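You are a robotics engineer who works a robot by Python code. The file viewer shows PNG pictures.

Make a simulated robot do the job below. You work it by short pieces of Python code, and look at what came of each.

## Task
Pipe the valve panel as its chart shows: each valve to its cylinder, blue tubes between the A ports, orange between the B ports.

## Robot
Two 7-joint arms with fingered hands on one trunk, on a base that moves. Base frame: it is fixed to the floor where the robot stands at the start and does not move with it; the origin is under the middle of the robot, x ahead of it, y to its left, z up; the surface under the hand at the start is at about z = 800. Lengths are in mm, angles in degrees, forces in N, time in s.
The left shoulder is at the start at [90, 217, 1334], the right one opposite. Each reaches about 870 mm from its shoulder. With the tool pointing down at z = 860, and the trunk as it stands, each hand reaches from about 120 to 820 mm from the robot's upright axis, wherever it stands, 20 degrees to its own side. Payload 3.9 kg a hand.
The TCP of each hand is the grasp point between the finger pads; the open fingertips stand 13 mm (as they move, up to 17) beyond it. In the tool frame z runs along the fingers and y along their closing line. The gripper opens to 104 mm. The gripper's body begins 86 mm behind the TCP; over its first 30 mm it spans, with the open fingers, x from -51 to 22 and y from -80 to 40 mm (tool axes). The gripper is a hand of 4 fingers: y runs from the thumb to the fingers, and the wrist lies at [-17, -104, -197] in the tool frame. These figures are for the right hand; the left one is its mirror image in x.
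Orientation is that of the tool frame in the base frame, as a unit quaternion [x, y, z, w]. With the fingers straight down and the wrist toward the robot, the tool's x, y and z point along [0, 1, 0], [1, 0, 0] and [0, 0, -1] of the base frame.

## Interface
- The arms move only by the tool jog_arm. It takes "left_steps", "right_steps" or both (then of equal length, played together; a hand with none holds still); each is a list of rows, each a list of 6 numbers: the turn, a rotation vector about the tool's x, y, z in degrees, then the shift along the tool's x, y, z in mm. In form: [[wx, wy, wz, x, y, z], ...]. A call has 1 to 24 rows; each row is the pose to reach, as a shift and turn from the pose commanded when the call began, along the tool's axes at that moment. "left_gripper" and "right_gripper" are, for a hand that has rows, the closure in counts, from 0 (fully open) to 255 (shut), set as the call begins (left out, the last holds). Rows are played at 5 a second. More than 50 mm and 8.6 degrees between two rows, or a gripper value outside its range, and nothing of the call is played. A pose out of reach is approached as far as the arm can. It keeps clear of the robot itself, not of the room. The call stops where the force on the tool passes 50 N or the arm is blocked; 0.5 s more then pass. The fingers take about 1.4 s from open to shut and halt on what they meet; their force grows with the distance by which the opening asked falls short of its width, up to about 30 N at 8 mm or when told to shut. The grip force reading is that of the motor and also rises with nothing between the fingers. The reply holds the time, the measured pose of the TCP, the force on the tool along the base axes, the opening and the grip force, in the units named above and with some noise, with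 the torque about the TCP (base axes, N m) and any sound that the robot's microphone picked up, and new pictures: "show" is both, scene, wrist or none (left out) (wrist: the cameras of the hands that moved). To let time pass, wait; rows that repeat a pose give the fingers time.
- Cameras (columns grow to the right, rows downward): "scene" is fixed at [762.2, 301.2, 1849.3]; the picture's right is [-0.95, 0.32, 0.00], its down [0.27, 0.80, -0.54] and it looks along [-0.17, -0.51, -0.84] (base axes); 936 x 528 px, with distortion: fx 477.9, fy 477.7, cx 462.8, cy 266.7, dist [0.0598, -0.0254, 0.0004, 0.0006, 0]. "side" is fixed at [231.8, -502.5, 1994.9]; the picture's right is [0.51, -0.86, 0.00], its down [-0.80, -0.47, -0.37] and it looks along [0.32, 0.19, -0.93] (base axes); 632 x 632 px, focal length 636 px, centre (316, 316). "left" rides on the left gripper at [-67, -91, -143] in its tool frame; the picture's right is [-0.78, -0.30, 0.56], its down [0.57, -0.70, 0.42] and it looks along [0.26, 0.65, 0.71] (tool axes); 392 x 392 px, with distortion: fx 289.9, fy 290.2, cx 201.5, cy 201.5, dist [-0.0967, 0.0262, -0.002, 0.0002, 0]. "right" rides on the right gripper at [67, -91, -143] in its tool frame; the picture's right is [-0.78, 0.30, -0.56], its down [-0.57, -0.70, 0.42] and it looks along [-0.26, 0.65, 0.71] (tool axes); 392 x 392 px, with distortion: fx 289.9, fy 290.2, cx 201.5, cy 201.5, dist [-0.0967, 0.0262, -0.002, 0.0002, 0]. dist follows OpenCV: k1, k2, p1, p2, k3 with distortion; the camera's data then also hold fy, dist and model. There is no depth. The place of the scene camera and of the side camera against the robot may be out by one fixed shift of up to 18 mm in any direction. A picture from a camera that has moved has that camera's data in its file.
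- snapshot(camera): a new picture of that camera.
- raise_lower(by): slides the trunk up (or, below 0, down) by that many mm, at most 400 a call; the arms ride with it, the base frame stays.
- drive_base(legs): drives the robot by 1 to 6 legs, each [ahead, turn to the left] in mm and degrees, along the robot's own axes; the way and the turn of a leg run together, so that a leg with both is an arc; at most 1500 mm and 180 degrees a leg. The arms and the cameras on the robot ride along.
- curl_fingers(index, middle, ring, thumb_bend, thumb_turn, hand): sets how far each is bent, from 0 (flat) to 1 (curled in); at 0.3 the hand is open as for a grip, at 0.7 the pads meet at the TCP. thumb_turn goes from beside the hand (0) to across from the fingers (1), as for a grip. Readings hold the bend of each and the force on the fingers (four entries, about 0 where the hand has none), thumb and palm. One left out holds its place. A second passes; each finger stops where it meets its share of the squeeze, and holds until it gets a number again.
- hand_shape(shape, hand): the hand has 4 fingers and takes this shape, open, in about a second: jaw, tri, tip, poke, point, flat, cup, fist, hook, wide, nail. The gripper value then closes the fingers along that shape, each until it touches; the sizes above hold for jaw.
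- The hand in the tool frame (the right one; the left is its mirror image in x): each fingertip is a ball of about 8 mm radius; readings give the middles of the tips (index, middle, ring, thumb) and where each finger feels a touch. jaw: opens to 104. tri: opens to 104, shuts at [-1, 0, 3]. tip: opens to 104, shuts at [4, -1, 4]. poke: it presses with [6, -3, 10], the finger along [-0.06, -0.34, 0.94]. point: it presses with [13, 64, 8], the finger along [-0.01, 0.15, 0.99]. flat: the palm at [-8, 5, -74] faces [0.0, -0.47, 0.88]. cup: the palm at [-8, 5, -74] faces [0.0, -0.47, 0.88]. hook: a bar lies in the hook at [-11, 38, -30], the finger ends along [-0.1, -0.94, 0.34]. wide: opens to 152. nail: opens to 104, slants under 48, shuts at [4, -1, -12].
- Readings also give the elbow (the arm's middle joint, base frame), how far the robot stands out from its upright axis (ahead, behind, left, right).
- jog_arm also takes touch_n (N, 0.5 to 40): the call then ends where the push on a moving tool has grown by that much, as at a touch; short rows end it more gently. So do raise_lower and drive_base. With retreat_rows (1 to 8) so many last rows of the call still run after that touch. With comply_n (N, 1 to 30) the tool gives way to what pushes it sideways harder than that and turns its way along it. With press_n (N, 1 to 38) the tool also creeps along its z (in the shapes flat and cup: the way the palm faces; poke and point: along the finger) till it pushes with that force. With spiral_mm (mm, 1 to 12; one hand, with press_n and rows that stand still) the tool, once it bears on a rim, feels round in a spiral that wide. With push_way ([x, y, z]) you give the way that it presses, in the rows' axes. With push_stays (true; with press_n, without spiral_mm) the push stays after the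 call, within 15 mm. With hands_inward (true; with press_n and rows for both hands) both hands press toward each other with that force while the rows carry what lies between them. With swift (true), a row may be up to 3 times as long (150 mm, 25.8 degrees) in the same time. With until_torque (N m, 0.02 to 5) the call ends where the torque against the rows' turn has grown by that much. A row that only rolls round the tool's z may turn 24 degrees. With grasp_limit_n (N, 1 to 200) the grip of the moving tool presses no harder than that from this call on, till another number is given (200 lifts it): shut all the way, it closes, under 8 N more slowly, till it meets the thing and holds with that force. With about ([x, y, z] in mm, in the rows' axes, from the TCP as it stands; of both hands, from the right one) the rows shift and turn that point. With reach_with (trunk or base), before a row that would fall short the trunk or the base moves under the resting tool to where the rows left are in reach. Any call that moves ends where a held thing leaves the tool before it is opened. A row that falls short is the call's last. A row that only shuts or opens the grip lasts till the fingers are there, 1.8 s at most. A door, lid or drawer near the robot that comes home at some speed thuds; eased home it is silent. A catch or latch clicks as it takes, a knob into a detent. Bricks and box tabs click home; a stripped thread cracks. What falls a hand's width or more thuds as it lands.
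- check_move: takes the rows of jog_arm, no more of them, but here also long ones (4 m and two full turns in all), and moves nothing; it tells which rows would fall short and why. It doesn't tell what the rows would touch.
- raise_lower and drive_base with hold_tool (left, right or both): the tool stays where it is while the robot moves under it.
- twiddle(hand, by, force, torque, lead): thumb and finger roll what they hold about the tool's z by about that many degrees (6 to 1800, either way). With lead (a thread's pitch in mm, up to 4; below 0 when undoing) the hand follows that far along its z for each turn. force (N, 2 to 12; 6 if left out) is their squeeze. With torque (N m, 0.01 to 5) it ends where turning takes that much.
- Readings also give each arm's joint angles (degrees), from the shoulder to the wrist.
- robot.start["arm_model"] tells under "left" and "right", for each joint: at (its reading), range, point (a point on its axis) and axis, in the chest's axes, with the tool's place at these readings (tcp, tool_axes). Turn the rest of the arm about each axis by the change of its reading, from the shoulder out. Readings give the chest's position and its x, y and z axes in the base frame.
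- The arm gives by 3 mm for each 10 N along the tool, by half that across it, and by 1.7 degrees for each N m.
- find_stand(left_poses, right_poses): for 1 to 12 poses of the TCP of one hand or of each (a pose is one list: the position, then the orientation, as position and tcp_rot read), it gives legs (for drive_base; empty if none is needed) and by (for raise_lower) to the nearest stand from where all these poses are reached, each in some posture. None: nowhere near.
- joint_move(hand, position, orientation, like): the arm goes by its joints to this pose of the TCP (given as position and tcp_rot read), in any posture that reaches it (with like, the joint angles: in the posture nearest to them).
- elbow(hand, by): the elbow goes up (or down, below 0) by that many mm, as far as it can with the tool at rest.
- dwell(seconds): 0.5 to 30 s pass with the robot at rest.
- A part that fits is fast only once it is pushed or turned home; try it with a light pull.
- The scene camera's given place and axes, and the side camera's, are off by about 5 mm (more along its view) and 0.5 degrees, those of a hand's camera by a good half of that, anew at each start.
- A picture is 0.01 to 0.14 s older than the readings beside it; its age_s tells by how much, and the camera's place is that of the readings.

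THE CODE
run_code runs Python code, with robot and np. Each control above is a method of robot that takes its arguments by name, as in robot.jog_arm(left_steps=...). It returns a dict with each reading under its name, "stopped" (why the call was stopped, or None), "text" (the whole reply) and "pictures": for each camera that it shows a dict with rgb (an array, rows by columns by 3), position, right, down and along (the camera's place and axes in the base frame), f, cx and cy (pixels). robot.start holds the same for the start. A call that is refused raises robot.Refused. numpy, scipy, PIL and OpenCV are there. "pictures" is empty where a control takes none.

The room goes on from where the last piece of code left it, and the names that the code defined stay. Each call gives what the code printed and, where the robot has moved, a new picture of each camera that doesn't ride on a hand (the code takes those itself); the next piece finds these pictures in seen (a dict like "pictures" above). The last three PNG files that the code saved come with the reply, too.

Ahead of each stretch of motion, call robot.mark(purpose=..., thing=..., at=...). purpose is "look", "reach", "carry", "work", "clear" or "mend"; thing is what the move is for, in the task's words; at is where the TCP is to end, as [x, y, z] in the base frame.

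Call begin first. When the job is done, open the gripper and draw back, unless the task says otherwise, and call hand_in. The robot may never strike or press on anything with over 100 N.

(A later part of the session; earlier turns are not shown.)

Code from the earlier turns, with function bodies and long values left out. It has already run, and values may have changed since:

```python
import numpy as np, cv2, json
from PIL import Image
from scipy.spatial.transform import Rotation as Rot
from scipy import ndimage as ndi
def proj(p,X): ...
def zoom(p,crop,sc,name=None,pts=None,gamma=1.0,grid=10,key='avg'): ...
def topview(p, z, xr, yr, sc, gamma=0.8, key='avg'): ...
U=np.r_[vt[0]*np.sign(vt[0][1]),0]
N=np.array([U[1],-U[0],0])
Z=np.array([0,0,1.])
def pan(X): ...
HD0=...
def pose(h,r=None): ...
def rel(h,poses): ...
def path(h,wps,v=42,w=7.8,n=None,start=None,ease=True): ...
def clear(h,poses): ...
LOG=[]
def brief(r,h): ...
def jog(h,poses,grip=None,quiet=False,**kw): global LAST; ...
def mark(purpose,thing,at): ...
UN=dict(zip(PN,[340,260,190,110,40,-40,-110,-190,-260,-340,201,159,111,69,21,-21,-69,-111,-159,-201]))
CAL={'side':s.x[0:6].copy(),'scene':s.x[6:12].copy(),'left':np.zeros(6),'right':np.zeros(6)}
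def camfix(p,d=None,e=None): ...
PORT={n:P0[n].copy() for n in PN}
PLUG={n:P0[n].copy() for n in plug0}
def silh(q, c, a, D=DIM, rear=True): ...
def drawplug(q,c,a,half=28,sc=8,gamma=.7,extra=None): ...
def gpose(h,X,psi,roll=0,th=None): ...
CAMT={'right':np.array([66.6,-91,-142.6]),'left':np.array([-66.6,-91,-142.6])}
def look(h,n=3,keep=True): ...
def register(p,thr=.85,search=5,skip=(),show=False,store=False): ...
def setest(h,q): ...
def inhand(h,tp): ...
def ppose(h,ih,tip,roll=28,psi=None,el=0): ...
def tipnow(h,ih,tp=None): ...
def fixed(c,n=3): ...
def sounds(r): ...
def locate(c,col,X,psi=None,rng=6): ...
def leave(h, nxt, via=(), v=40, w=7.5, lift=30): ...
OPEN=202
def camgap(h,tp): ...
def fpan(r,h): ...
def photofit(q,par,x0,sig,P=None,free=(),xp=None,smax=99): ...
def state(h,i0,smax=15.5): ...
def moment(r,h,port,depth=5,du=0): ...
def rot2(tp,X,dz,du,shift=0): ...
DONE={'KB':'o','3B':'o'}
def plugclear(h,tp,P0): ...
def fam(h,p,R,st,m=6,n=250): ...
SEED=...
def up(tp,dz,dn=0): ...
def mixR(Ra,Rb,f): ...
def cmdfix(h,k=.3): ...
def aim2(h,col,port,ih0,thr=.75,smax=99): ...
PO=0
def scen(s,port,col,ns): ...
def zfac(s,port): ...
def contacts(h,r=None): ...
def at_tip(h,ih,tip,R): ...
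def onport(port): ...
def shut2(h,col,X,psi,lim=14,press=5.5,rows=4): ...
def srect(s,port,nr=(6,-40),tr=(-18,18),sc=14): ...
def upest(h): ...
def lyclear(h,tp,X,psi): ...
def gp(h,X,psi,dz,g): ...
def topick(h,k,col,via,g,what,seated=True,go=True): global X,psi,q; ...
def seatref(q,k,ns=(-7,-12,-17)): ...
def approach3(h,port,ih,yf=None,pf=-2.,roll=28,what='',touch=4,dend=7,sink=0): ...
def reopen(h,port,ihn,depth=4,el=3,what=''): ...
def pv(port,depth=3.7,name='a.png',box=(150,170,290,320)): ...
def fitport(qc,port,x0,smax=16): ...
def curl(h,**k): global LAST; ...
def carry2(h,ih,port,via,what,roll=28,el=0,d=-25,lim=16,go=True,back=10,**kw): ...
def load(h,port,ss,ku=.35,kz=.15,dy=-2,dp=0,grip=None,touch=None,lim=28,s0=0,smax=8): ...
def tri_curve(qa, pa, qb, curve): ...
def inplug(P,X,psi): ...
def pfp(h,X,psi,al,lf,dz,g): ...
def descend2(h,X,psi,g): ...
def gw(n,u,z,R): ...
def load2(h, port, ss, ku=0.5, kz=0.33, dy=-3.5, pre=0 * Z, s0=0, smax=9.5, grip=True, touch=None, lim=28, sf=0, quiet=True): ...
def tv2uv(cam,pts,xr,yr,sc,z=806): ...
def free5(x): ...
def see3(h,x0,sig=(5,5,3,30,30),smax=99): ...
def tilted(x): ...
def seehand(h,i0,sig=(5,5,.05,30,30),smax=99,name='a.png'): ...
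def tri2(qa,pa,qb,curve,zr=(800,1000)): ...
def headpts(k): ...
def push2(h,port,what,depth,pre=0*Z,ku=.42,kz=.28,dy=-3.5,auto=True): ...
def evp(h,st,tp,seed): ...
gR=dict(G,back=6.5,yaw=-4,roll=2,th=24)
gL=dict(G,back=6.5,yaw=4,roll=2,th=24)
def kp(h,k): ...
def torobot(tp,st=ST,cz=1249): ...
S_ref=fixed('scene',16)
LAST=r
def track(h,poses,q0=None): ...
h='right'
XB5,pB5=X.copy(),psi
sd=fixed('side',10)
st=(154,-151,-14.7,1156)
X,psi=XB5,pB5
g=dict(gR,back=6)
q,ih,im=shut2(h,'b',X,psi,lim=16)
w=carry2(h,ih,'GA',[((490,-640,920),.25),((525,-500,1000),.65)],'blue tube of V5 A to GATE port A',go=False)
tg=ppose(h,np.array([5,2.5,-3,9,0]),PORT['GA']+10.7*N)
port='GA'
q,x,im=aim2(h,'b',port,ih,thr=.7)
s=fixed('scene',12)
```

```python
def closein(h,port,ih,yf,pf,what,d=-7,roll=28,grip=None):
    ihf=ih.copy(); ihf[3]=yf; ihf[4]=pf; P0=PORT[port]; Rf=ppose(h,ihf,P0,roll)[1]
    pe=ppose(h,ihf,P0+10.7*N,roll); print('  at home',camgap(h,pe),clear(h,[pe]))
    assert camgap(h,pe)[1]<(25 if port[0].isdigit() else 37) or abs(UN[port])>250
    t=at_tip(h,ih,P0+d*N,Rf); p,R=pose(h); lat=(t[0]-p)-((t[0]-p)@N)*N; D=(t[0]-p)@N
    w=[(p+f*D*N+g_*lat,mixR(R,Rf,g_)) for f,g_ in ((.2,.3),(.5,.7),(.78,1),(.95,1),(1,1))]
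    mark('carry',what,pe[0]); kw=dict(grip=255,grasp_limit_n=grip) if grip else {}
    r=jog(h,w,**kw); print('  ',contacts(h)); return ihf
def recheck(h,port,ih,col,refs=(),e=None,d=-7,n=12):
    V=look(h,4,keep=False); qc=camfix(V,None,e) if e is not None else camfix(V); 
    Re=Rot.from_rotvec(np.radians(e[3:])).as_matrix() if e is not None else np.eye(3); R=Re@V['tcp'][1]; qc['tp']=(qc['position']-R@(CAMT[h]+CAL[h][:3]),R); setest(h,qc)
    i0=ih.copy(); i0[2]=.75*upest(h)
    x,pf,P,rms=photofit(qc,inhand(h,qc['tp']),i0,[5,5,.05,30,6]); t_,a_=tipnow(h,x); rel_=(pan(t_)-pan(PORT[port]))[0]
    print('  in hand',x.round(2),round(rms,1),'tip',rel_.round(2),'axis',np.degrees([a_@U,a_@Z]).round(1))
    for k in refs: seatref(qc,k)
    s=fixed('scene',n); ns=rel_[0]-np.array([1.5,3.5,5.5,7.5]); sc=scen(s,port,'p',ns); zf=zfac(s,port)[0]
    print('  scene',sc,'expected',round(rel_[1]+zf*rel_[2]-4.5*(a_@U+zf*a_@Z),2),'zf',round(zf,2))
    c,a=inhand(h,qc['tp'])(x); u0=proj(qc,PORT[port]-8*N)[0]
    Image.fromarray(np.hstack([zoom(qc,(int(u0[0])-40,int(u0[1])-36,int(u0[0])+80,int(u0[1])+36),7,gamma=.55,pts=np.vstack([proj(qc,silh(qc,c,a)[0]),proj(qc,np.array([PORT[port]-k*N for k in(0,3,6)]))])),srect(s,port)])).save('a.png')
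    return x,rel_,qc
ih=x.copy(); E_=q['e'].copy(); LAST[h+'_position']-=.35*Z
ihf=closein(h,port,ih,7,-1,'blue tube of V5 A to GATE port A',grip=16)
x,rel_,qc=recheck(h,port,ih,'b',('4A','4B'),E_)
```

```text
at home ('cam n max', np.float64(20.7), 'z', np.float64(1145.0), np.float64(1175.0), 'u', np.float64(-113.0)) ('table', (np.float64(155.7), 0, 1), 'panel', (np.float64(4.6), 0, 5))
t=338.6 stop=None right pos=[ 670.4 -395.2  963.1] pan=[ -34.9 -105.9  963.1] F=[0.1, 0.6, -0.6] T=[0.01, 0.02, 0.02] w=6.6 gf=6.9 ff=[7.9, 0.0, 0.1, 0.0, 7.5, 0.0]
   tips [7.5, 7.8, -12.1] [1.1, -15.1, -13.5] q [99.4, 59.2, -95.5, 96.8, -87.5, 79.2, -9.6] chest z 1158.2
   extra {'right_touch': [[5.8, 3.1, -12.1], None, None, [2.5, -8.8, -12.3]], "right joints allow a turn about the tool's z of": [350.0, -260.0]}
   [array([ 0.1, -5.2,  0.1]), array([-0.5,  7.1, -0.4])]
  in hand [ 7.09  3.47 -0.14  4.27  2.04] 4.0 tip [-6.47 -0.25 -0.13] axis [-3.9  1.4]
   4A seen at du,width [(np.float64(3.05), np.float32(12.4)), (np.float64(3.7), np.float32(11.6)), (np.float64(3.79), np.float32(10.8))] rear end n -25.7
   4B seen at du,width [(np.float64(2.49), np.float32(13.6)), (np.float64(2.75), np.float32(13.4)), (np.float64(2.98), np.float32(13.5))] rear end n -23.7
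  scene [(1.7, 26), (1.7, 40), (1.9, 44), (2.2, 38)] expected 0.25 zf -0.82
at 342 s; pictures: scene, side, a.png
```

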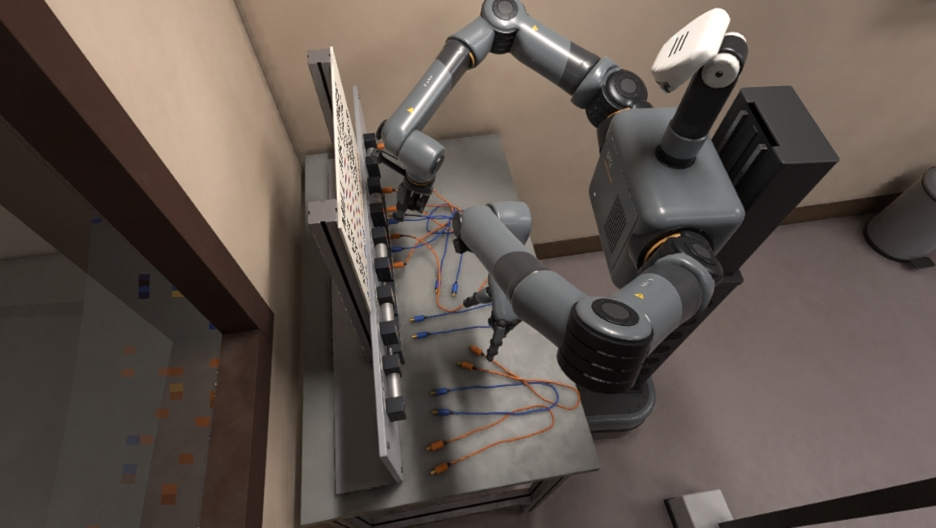

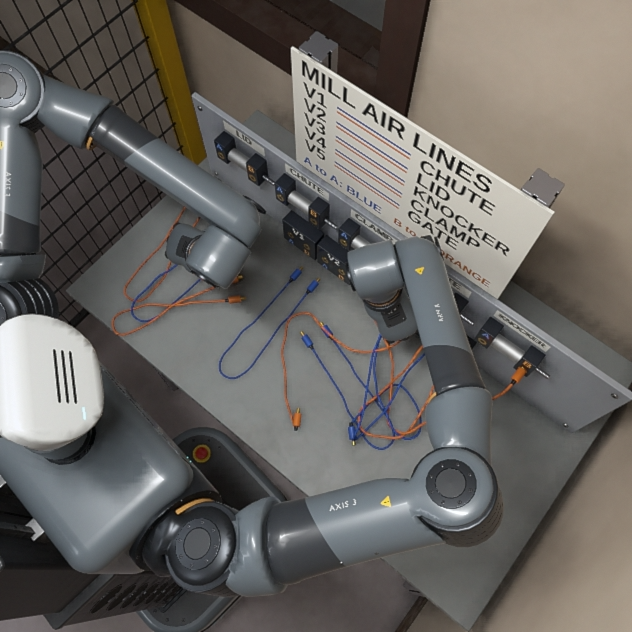

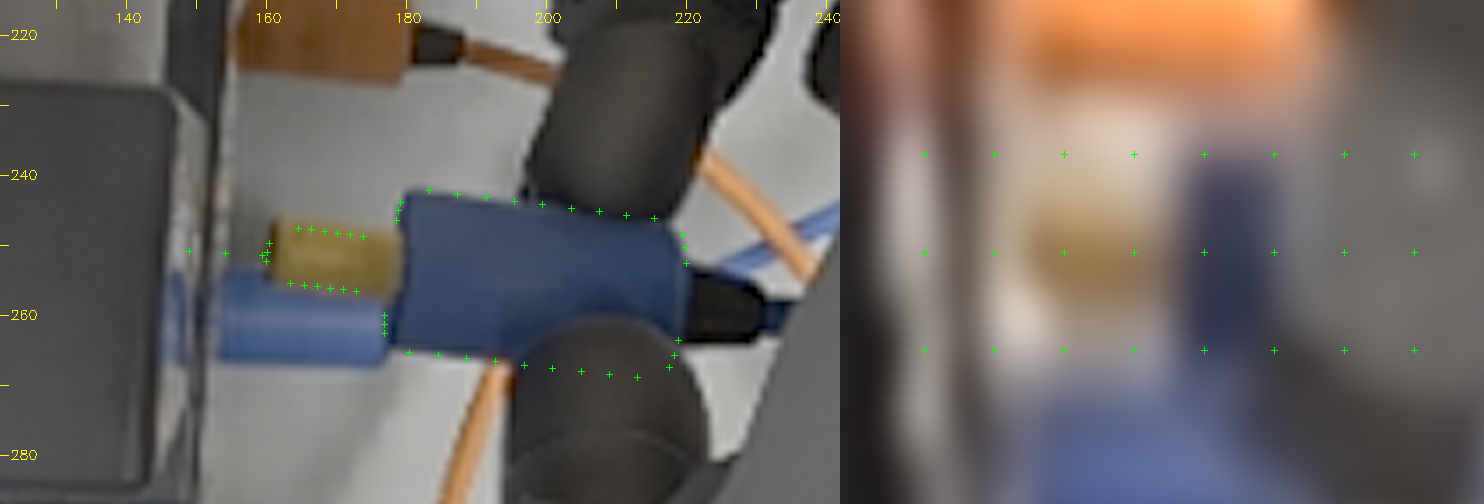

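```python
def edgeprof(q,P0,dirv,ts,offs):
    X_=np.array([[P0+o+t*dirv for t in ts] for o in offs]); uv=proj(q,X_.reshape(-1,3)).reshape(len(offs),-1,2)
    return np.stack([ndi.map_coordinates(q['avg'][...,c],[uv[...,1]-PO,uv[...,0]-PO],order=3) for c in range(3)],-1).mean((0,2))
def headref(q,k,zt=36.,show=True):
    ts=np.arange(-19,19.01,.1); I=edgeprof(q,PORT[k]+zt*Z,U,ts,[n*N for n in(6,9,12,15,18,21)]); g_=np.abs(np.gradient(ndi.gaussian_filter1d(I,3)))
    out=[]
    for sg in(-1,1):
        m=(sg*ts>9)&(sg*ts<17.5); i=np.where(m)[0][g_[m].argmax()]; sl=slice(i-6,i+7); out.append(float(g_[sl]@ts[sl]/g_[sl].sum()))
    if show: print('   head',k,'top edges',np.round(out,2),'centre',round(np.mean(out),2),'width',round(out[1]-out[0],2))
    return np.mean(out)
print(PO)
headref(q,'GA'); headref(q,'MB'); headref(qc,'GA'); headref(qc,'MB')
print('positions',pan(q['position']).round(2),pan(qc['position']).round(2))
for i in range(3):
    V=look(h,1,keep=False); c_=camfix(V); print(pan(V['pos_raw']).round(2),np.round(V['along'],4),end=''); headref(c_,'GA')
```

```text
0
   head GA top edges [-13.12  13.82] centre 0.35 width 26.95
code205:8: RuntimeWarning: invalid value encountered in scalar divide
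  m=(sg*ts>9)&(sg*ts<17.5); i=np.where(m)[0][g_[m].argmax()]; sl=slice(i-6,i+7); out.append(float(g_[sl]@ts[sl]/g_[sl].sum()))
   head MB top edges [-9.6  nan] centre nan width nan
   head GA top edges [-11.69  15.06] centre 1.68 width 26.75
   head MB top edges [-12.68    nan] centre nan width nan
positions [[ -29.55 -116.42 1145.61]] [[  -6.76 -115.53 1147.19]]
[[  -9.49 -116.92 1141.1 ]] [-0.146  -0.1226 -0.9816]   head GA top edges [-12.75  13.92] centre 0.59 width 26.67
[[  -9.49 -116.92 1141.1 ]] [-0.1461 -0.1226 -0.9816]   head GA top edges [-12.78  13.93] centre 0.58 width 26.71
[[  -9.49 -116.92 1141.1 ]] [-0.146  -0.1226 -0.9816]   head GA top edges [-12.78  13.92] centre 0.57 width 26.7
at 345 s; pictures: none, as the robot has not moved
```

```python
def enter(h,port,ih,ihf,du,dz,d0,what,touch=3.5,dend=7):
    # tip now at (d0,du,dz) from the mouth
    p,R=pose(h); t_,a_=tipnow(h,ih); t0=t_-du*U-dz*Z-d0*N; w=[]
    ds=[d for d in(-9,-6.5,-4.5,-2.5,-1,.3,1.5,2.8,4.2,5.6,7,8.4) if d0+1.2<d<=dend+.1]
    for i,d in enumerate(ds):
        f=min(1,(i+1)/2); g=np.clip((d-1.5)/3.5,0,1); i2=ih.copy(); i2[3:]=ih[3:]*(1-g)+ihf[3:]*g
        w.append(at_tip(h,i2,t0+d*N+(1-f)*(du*U+dz*Z),R))
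    mark('work',what,p+(10.7-d0)*N-du*U-dz*Z)
    r=jog(h,w,touch_n=touch); moment(r,h,port,depth=3); print('  ',contacts(h)); return r
ih=x.copy()
r=enter(h,port,ih,ihf,-1.9,-1.5,rel_[0],'blue tube of V5 A into GATE port A')
xs,im=state(h,np.r_[ih[:3],ihf[3:]]); Image.fromarray(im).save('a.png')
```

```text
t=346.8 stop=stopped in row 7 (right hand): the force on the tool changed by as much as was asked; the commanded pose now lies on the row's line, as far along as the tool got right pos=[ 676.5 -396.4  966.6] pan=[ -28.7 -106.1  966.6] F=[-1.3, 0.6, 0.0] T=[0.0, 0.01, -0.01] w=6.0 gf=12.7 ff=[12.2, 0.0, 0.0, 0.0, 11.1, 0.0]
   tips [7.5, 7.8, -12.1] [0.5, -14.3, -13.2] q [99.3, 58.3, -95.3, 95.1, -87.3, 79.5, -10.3] chest z 1158.2
   extra {'right_touch': [[6.4, 2.5, -9.8], None, None, [3.5, -9.4, -10.4]], "right joints allow a turn about the tool's z of": [350.0, -260.0], 'stopped in row 7 (right hand)': "the force on the tool changed by as much as was asked; the commanded pose now lies on the row's line, as far along as the tool got"}
   F n,u,z [-1.4  0.4  0. ] moment about tip n,u,z [  2.  22. -17.] []
   [array([ 1.7, -4.8, -1.7]), array([ 1.3,  7.4, -1.6])]
   fit [ 7.07  3.51 -0.15  3.06 -0.31] 6.3 axis [-4.  -1.1] [[ 0.8 -0.1  4.1]] 9.9
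at 347 s; pictures: scene, side, a.png
```

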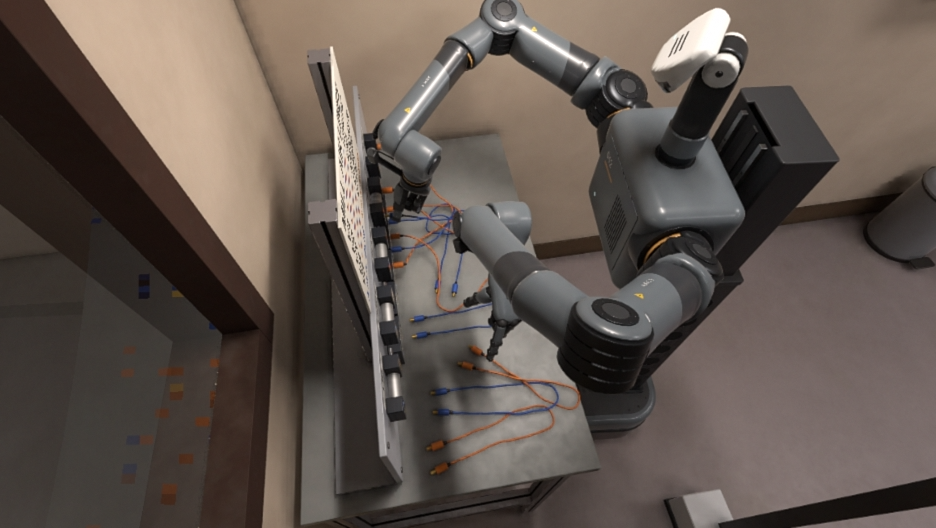

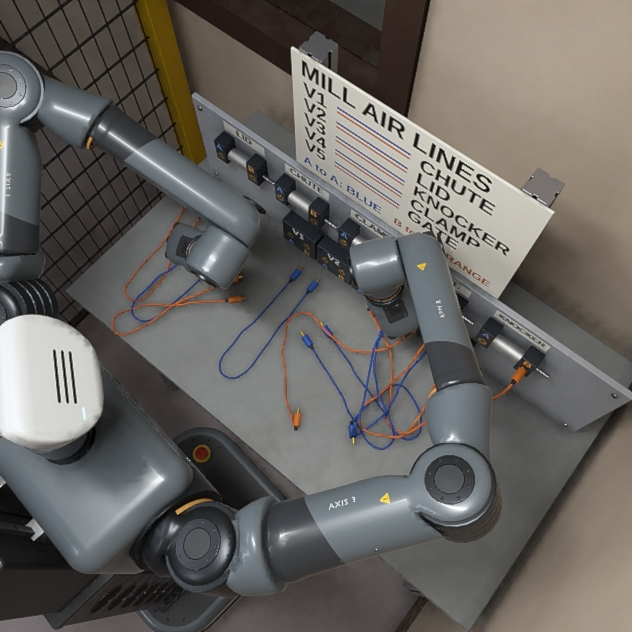

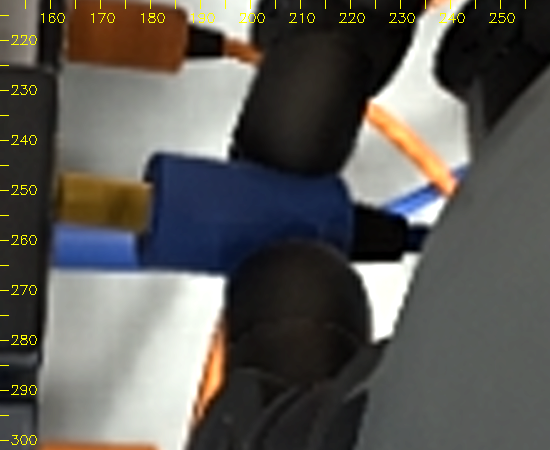

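```python
x,rel_,qc=recheck(h,port,ih,'b',('4A','4B'),None,n=16); headref(qc,'GA')
for L in LOG[-4:]: print(L['t'],pan(np.array(L['right_position']))[0].round(1),L['right_tcp_rot'],L['right_joint angles'],L['chest position'],L['robot x, y, heading'])
```

```text
in hand [ 6.47  3.23 -1.25  0.92 -1.13] 6.0 tip [ 0.32 -0.27  2.16] axis [-5.5 -2.8]
   4A seen at du,width [(np.float64(3.68), np.float32(9.6)), (np.float64(3.51), np.float32(8.9)), (np.float64(3.48), np.float32(7.7))] rear end n -19.5
   4B seen at du,width [(np.float64(0.75), np.float32(13.7)), (np.float64(0.97), np.float32(13.6)), (np.float64(1.27), np.float32(13.4))] rear end n -23.6
  scene [(-1.3, 14), (-1.4, 19), (-0.7, 16), (1.8, 9)] expected -1.78 zf -0.82
   head GA top edges [-13.44  13.72] centre 0.14 width 27.16
326.9 [-148.4 -452.7  796.4] [0.7, -0.684, 0.175, 0.106] [79.6, 68.4, -112.4, 73.7, -89.2, 86.5, 11.0] [155.2, -151.0, 1155.9] [153.9, -151.7, -14.7]
333.6 [ -63.3 -106.6  962. ] [0.916, -0.29, 0.177, -0.214] [99.1, 61.9, -94.8, 102.0, -86.6, 80.6, -7.6] [154.5, -151.6, 1155.0] [153.9, -151.7, -14.7]
338.6 [ -34.9 -105.9  963.1] [0.914, -0.286, 0.193, -0.213] [99.4, 59.2, -95.5, 96.8, -87.5, 79.2, -9.6] [155.6, -150.3, 1158.2] [153.9, -151.7, -14.7]
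346.8 [ -28.7 -106.1  966.6] [0.913, -0.286, 0.194, -0.214] [99.3, 58.3, -95.3, 95.1, -87.3, 79.5, -10.3] [155.3, -150.5, 1158.2] [153.9, -151.7, -14.7]
at 353 s; pictures: a.png
```

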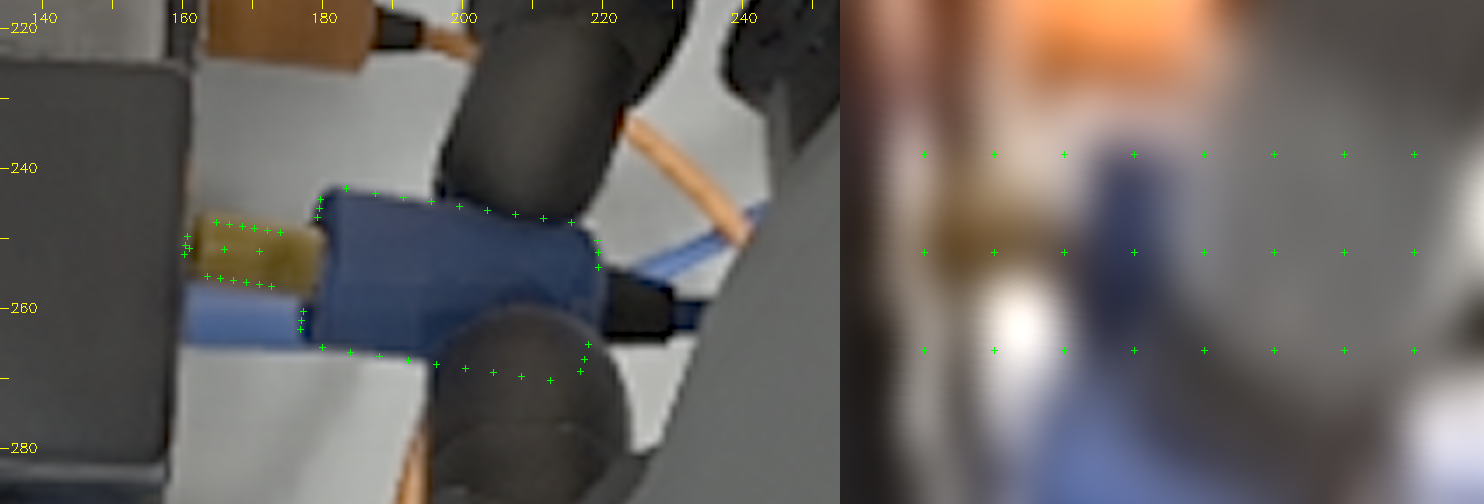

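```python
def slide(h,port,offs,what,f=2.2):
    p,R=pose(h); mark('work',what,p+10*N+offs[-1])
    r=jog(h,[(p+o,R) for o in offs],press_n=f,push_way=(R.T@N).round(3).tolist(),quiet=True)
    print('  t',r['t'],r['stopped'],'moved',(pan(pose(h)[0])-pan(p))[0].round(1),r[h+'_finger forces']); moment(r,h,port,depth=3); print('  ',contacts(h)); return r
r=slide(h,port,[dz*Z+.2*U for dz in(-.5,-1,-1.5,-2,-2.5,-2.8,-2.8,-2.6)],'blue tube of V5 A into GATE port A')
xs,im=state(h,x); Image.fromarray(im).save('a.png')
```

```text
t 355.3 None moved [ 2.6  0.5 -3.4] [7.5, 0.1, 0.0, 0.0, 7.4, 0.0]
   F n,u,z [-0.9  0.9  0.2] moment about tip n,u,z [  8. -23.  10.] []
   [array([ 1.1, -5.4, -4.4]), array([ 1.9,  6.9, -4.3])]
   fit [ 6.59  3.76 -1.27 -2.15  1.85] 6.1 axis [-9.4 -1.6] [[ 3.2 -1.3 -0.6]] 12.9
at 356 s; pictures: scene, side, a.png
```

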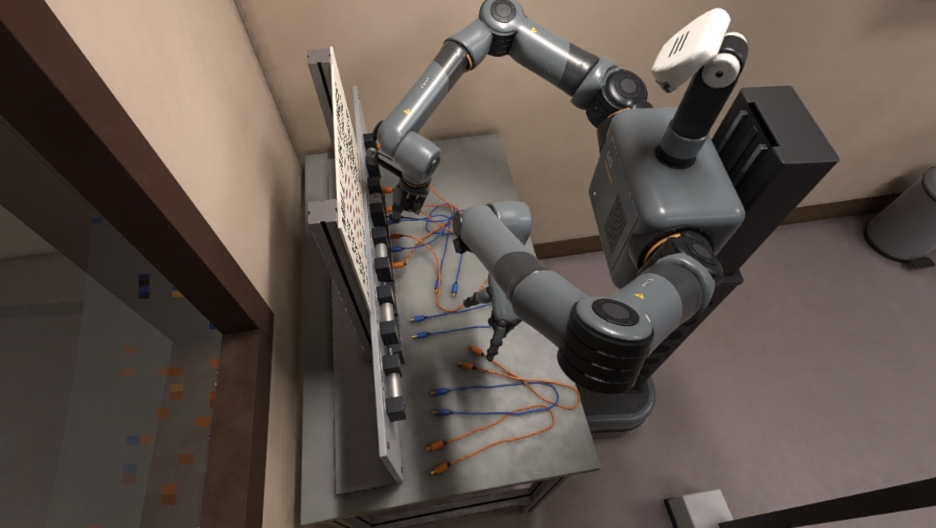

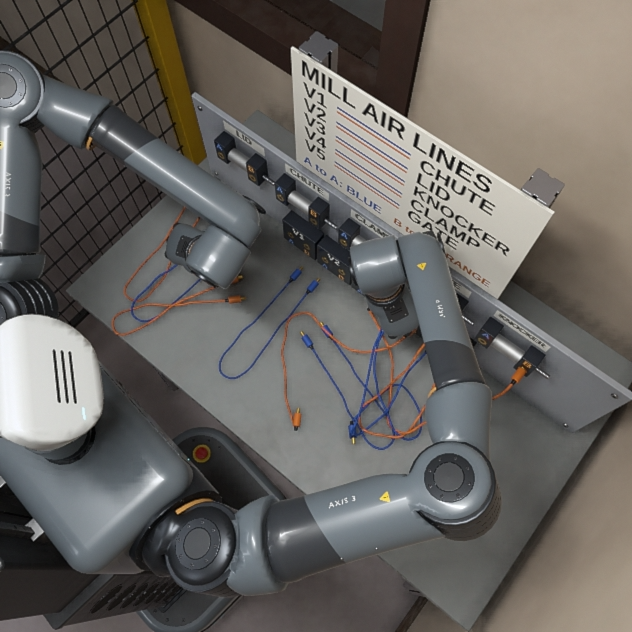

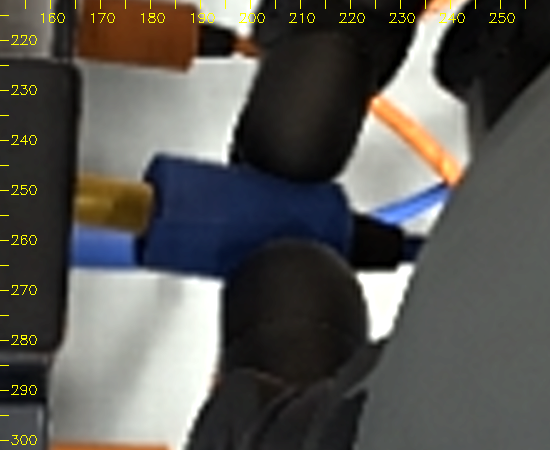

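```python
x,rel_,qc=recheck(h,port,xs,'b',('4B',),None,n=16); headref(qc,'GA'); xx=fitport(qc,port,[3,-6,0,0,0],smax=20); print(LAST['right_fingertips'],LAST['right_gripper_width'],LAST['right_grip_force'])
```

```text
in hand [ 5.93  2.57 -3.29  4.19 12.1 ] 6.1 tip [ 2.24 -1.2   1.81] axis [-8.6 10.3]
   4B seen at du,width [(np.float64(-0.3), np.float32(13.6)), (np.float64(-0.07), np.float32(13.5)), (np.float64(0.2), np.float32(13.4))] rear end n -23.2
  scene [(-1.0, 4), (-0.4, 12), (-0.2, 13), (-0.4, 7)] expected -1.35 zf -0.82
   head GA top edges [-14.21  12.76] centre -0.72 width 26.96
  depth,yaw,pitch,du,dz [ 2.56 -7.67  6.37 -0.6  -1.45] 5.1 in hand [ 6.   1.8 -4.5  3.2  8. ]
[[7.5, 7.8, -12.1], [-10.8, -1.8, -57.1], [-29.6, -4.4, -63.5], [0.7, -15.2, -13.0]] 5.8 7.6
at 362 s; pictures: a.png
```

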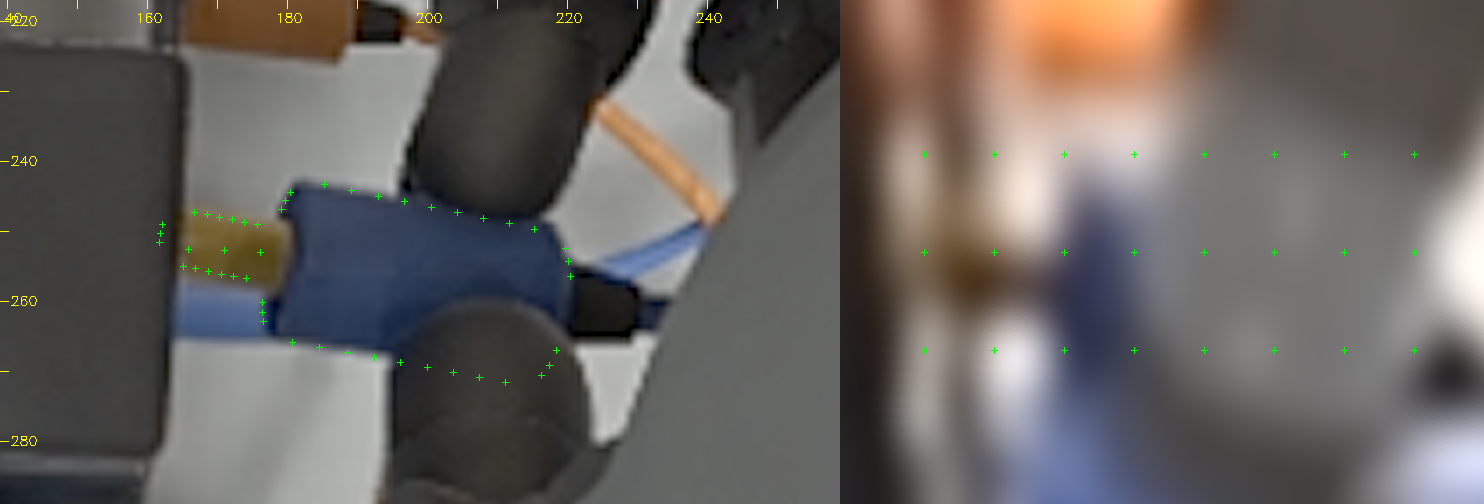

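```python
tp=pose(h); T0=PORT[port]+2.5*N
w=[rot2(tp,T0,7*f,1.5*f,f*(2.3*Z+.8*N)) for f in(.3,.65,1)]
print(camgap(h,up(w[-1],0,8)))
r=jog(h,w,touch_n=5,quiet=True); print(r['stopped']); p,R=pose(h)
r=jog(h,[(p,R)]*3,grip=255,grasp_limit_n=28); moment(r,h,port,depth=3); print(contacts(h))
V=look(h,3,keep=False); qc=camfix(V); qc['tp']=V['tcp']; setest(h,qc); headref(qc,'GA'); xx=fitport(qc,port,[3,0,0,0,0],smax=20)
c,a=onport(port)(xx); s=fixed('scene',10)
Image.fromarray(np.hstack([drawplug(qc,c,a,half=42,sc=6,gamma=.55),srect(s,port)])).save('a.png')
```

```text
('cam n max', np.float64(28.0), 'z', np.float64(1147.0), np.float64(1178.0), 'u', np.float64(-112.0))
None
t=365.6 stop=None right pos=[ 678.8 -398.3  966. ] pan=[ -26.1 -107.6  966. ] F=[-1.2, -1.7, -2.1] T=[0.03, 0.05, -0.06] w=3.0 gf=27.7 ff=[26.1, 0.0, 0.0, 0.1, 23.2, 0.1]
   tips [7.7, 7.8, -11.2] [0.1, -13.8, -13.3] q [98.4, 59.2, -94.6, 93.9, -86.6, 79.1, -19.8] chest z 1158.2
   extra {'left_mean force': [-0.18, 0.07, 0.0], 'right_mean force': [-1.74, -1.13, -1.64], 'right_touch': [[5.2, 4.4, -6.0], None, None, [2.9, -7.3, -6.9]], "right joints allow a turn about the tool's z of": [360.0, -260.0]}
   F n,u,z [-1.5 -1.4 -1.6] moment about tip n,u,z [  6.  20. -16.] []
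[array([ 1.8, -6.6, -5.8]), array([ 1.8,  5.4, -5.2])]
   head GA top edges [-12.91  14.28] centre 0.69 width 27.19
  depth,yaw,pitch,du,dz [ 2.78  0.4   1.48  0.74 -2.35] 6.4 in hand [ 5.9  0.5 -6.2  2.6  4.9]
at 368 s; pictures: scene, side, a.png
```

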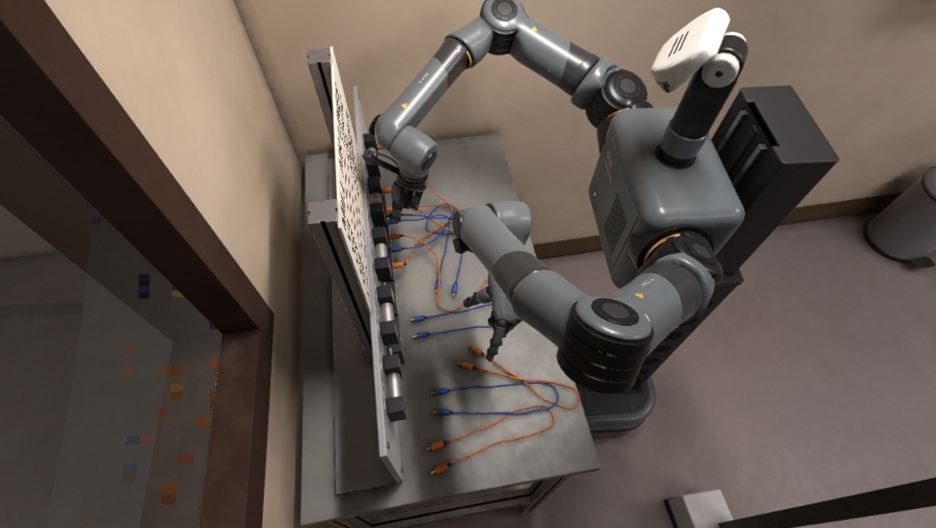

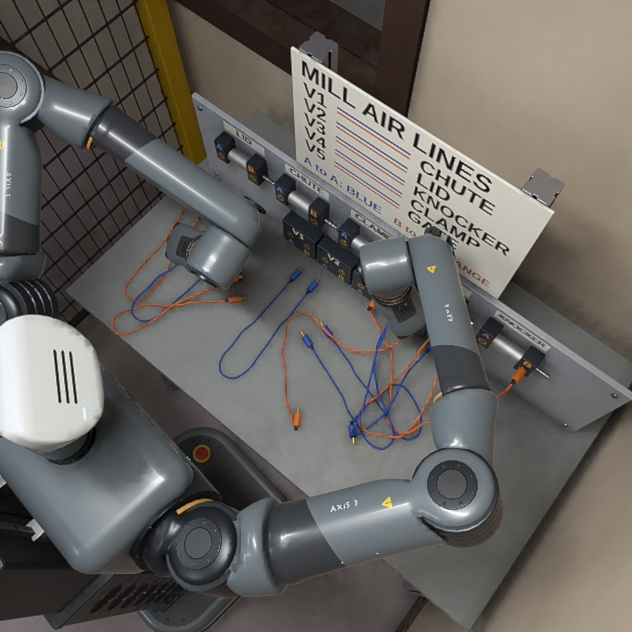

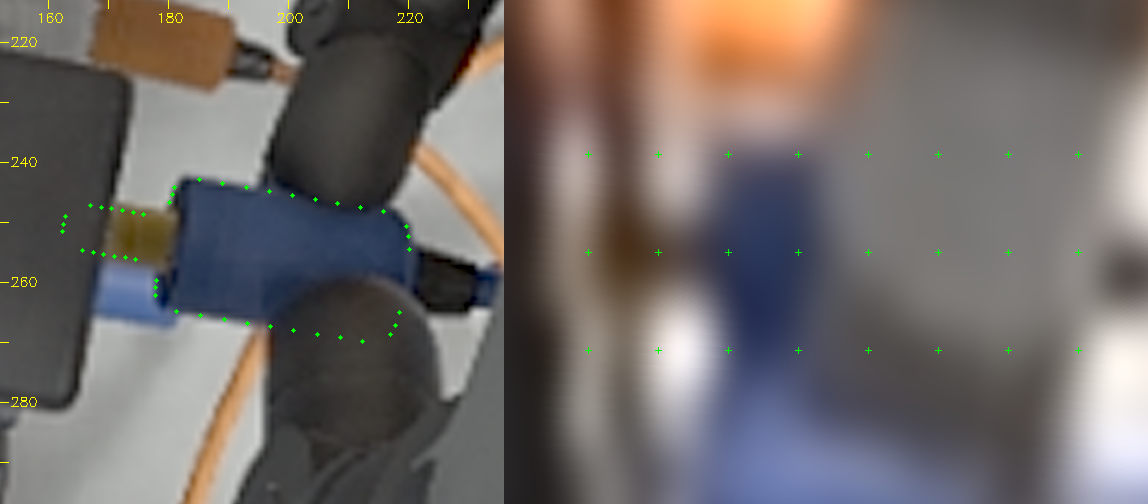

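```python
def tug(h,port,what):
    p,R=pose(h); F=fpan(LAST,h); d=(-F[0]+3.5)/1.75
    lat=.3*(F[1]*U+F[2]*Z)
    mark('work','light pull on '+what,p-2*N)
    r=jog(h,[(p-f*d*N+f*lat,R) for f in (.45,.8,1,1)],quiet=True); F=fpan(r,h); print('  pull',F,sounds(r),contacts(h)); return F
r=push2(h,port,'blue tube of V5 A into GATE port A',2.9,ku=.36,kz=.2,dy=-3)
if 'heard: snap' in sounds(r):
    F=tug(h,port,'blue tube in GATE port A'); DONE['GA']='b'
qc=pv(port,10.7)
```

```text
t 369.8 None [ -22.  -107.2  965.3] [27.9, 0.0, 0.0, 0.0, 23.8, 0.1] 2.6
   F n,u,z [-9.2 -1.5 -2.2] moment about tip n,u,z [-26.  -0.  27.] []
   [array([ 2. , -6.6, -5.8]), array([ 2.2,  6.1, -4.6])] 24.5
  t 371.5 None [ -15.4 -106.5  966.2] [30.1, 0.0, 0.0, 0.0, 23.7, 0.1] 2.7
   F n,u,z [-10.4  -4.3  -2.5] moment about tip n,u,z [-0. -2. 25.] ['heard: snap']
   [array([ 3.6, -6.3, -4. ]), array([ 0.6,  5.5, -5.5])] 31.3
  pull [ 1.8 -1.1 -1.4] [] [array([ 3.3, -6.3, -3.9]), array([ 2.2,  5.6, -5.2])]
at 373 s; pictures: scene, side, a.png
```

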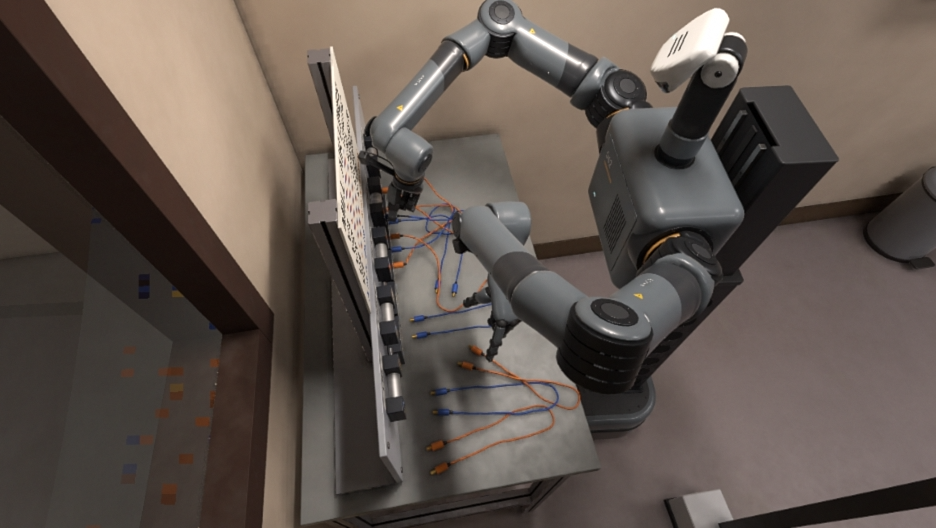

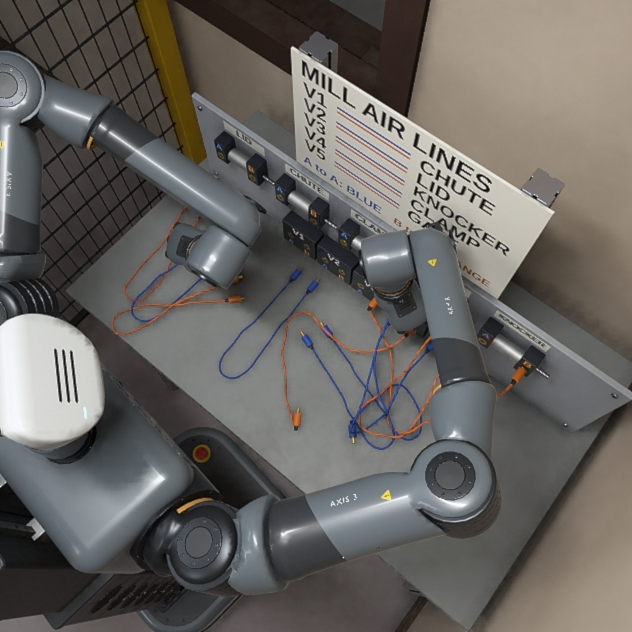

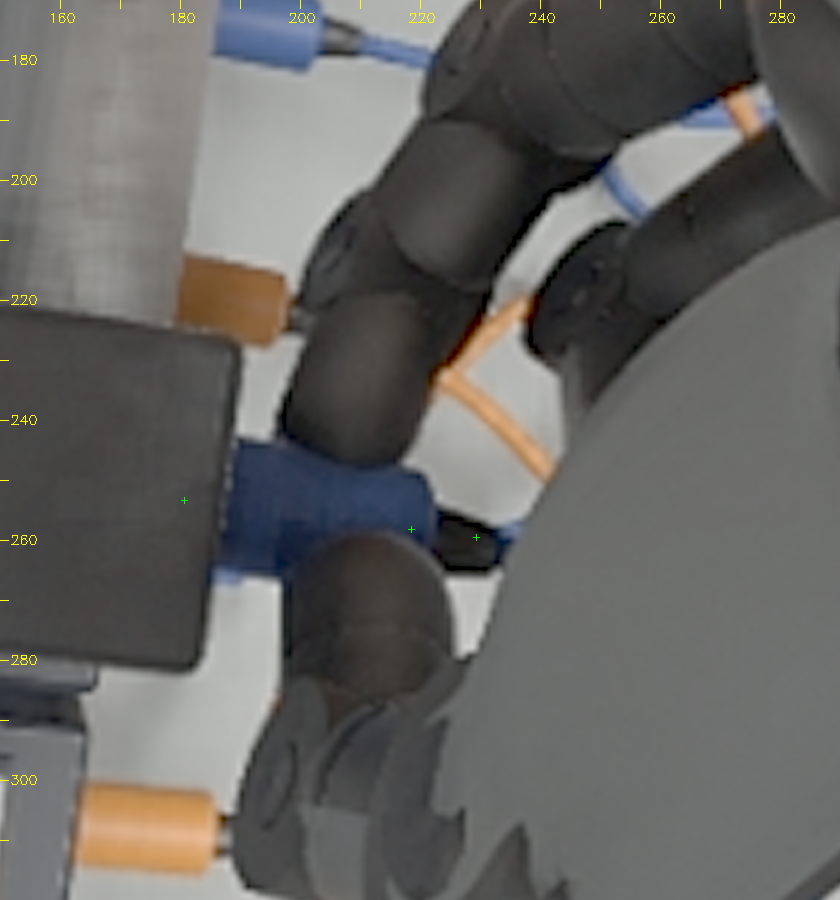

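```python
print({k:np.round(v,3) for k,v in CAL.items()}, CAMT)
VL1=look('left',4); ql=register(VL1,thr=.75)
Image.fromarray(zoom(ql,(0,0,392,392),3,gamma=.6,pts=proj(ql,np.array(list(PORT.values())+[PLUG[k] for k in('B2a','B2b','B1a','B1b','O1a','O1b','O2a','O2b')])))).save('a.png')
```

```text
{'side': array([-8.193,  5.342, -3.519,  0.161, -0.115, -0.296]), 'scene': array([-7.996,  7.543, -2.352,  0.161,  0.045,  0.198]), 'left': array([ 1.341,  1.116,  0.408,  0.196,  0.049, -0.209]), 'right': array([ 5.4  , -3.765, -3.75 , -0.254,  0.176,  0.235])} {'right': array([  66.6,  -91. , -142.6]), 'left': array([ -66.6,  -91. , -142.6])}
  no rings
at 375 s; pictures: a.png
```

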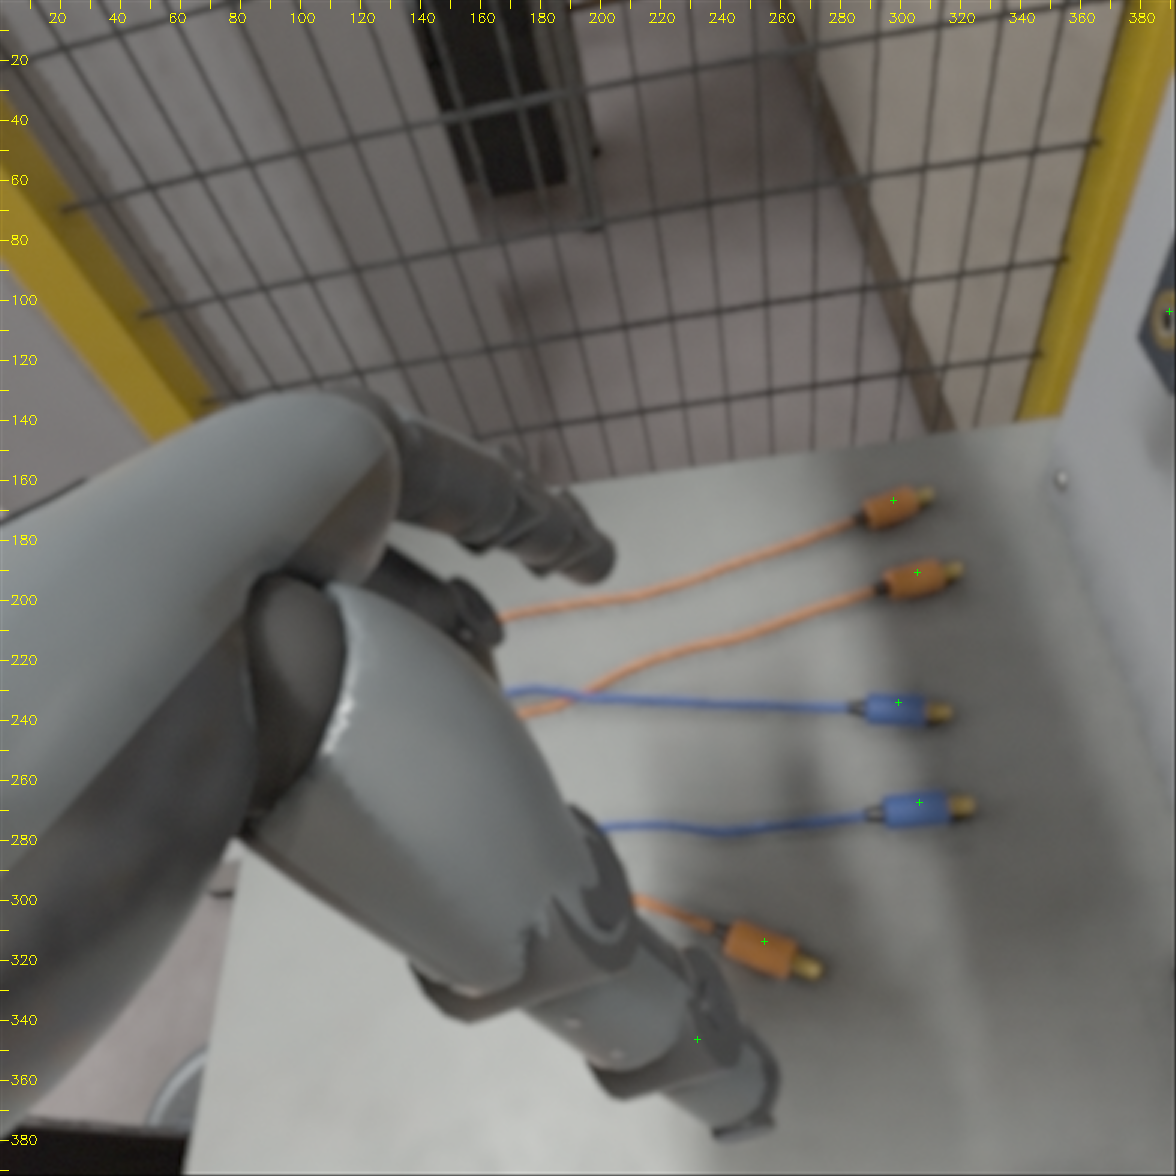

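```python
def jog2(wl,wr,gl=None,gr=None,check=True,**kw):
    global LAST
    n=max(len(wl),len(wr)); wl=list(wl)+[wl[-1]]*(n-len(wl)); wr=list(wr)+[wr[-1]]*(n-len(wr))
    a=dict(left_steps=rel('left',wl),right_steps=rel('right',wr))
    if check:
        c=robot.check_move(**a); print('check',c['text'].split('\n')[0],clear('left',wl),clear('right',wr))
        if not c['text'].startswith('every row'): return None
    if gl is not None: a['left_gripper']=gl
    if gr is not None: a['right_gripper']=gr
    r=robot.jog_arm(**a,**kw); LAST=r; LOG.append({k:v for k,v in r.items() if k!='pictures'}); brief(r,'left'); brief(r,'right'); return r
tR=gpose('right',np.array([450,-615,985.]),-70,2,24)
wr=leave('right',[tR],via=[(np.array([570,-450,1030.]),mixR(pose('right')[1],tR[1],.3))])
tL=gp('left',PLUG['B2b']-22*N,HD0['B2b'],62,gL)
wl=path('left',[tL],n=len(wr)-3); wl=[pose('left')]*3+wl
print(len(wr),camgap('left',tL),camgap('left',gp('left',PLUG['B2b'],HD0['B2b'],0,gL)),track('right',wr)[:,1].min())
cmdfix('right'); mark('reach','blue tube for V3 A',gp('left',PLUG['B2b'],HD0['B2b'],0,gL)[0])
r=jog2(wl,wr,gl=OPEN,gr=OPEN)
VL2=look('left',4); ql=register(VL2,thr=.7,search=7)
Image.fromarray(zoom(ql,(0,0,392,392),3,gamma=.6,pts=proj(ql,np.array(list(PORT.values())+[PLUG[k] for k in('B2a','B2b','B1a','B1b','O1a','O1b','O2a','O2b')])))).save('a.png')
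```

```text
15 ('cam n max', np.float64(-29.3), 'z', np.float64(1019.0), np.float64(1054.0), 'u', np.float64(-3.0)) ('cam n max', np.float64(-7.3), 'z', np.float64(957.0), np.float64(992.0), 'u', np.float64(-3.0)) -428.36446867805677
check every row is in reach ('table', (np.float64(60.5), 14, 0), 'panel', (np.float64(35.6), 14, 18)) ('table', (np.float64(160.4), 0, 1), 'panel', (np.float64(3.0), 0, 5))
t=378.9 stop=None left pos=[ 662.8 -207.4  859.1] pan=[-71.   78.6 859.1] F=[0.7, -0.1, 0.4] T=[0.01, 0.0, -0.02] w=20.3 gf=0.1 ff=[0.0, 0.0, 0.0, 0.0, 0.1, 0.0]
   tips [-9.2, 16.8, -11.1] [-0.4, -18.5, -13.0] q [99.4, 29.6, -107.9, 86.0, -90.3, 93.3, 14.4] chest z 1158.3
   extra {"left joints allow a turn about the tool's z of": [140.0, -160.0], "right joints allow a turn about the tool's z of": [170.0, -100.0]}
t=378.9 stop=None right pos=[ 451.9 -616.4  971.8] pan=[-217.1 -357.7  971.8] F=[-0.5, -0.9, -0.2] T=[0.02, 0.0, -0.04] w=22.0 gf=0.1 ff=[0.0, 0.1, 0.0, 0.0, 0.0, 0.1]
   tips [8.7, 18.3, -11.4] [-0.8, -19.9, -12.7] q [100.6, 88.4, -108.1, 110.7, -87.2, 107.1, 21.2] chest z 1158.3
   extra {"left joints allow a turn about the tool's z of": [140.0, -160.0], "right joints allow a turn about the tool's z of": [170.0, -100.0]}
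  reg ['1A', '1B', '2A', '2B'] shift [ 0.64  2.46  0.83  0.01 -0.01 -0.01] res [0.1 0.  0.  0. ]
at 379 s; pictures: scene, side, a.png
```

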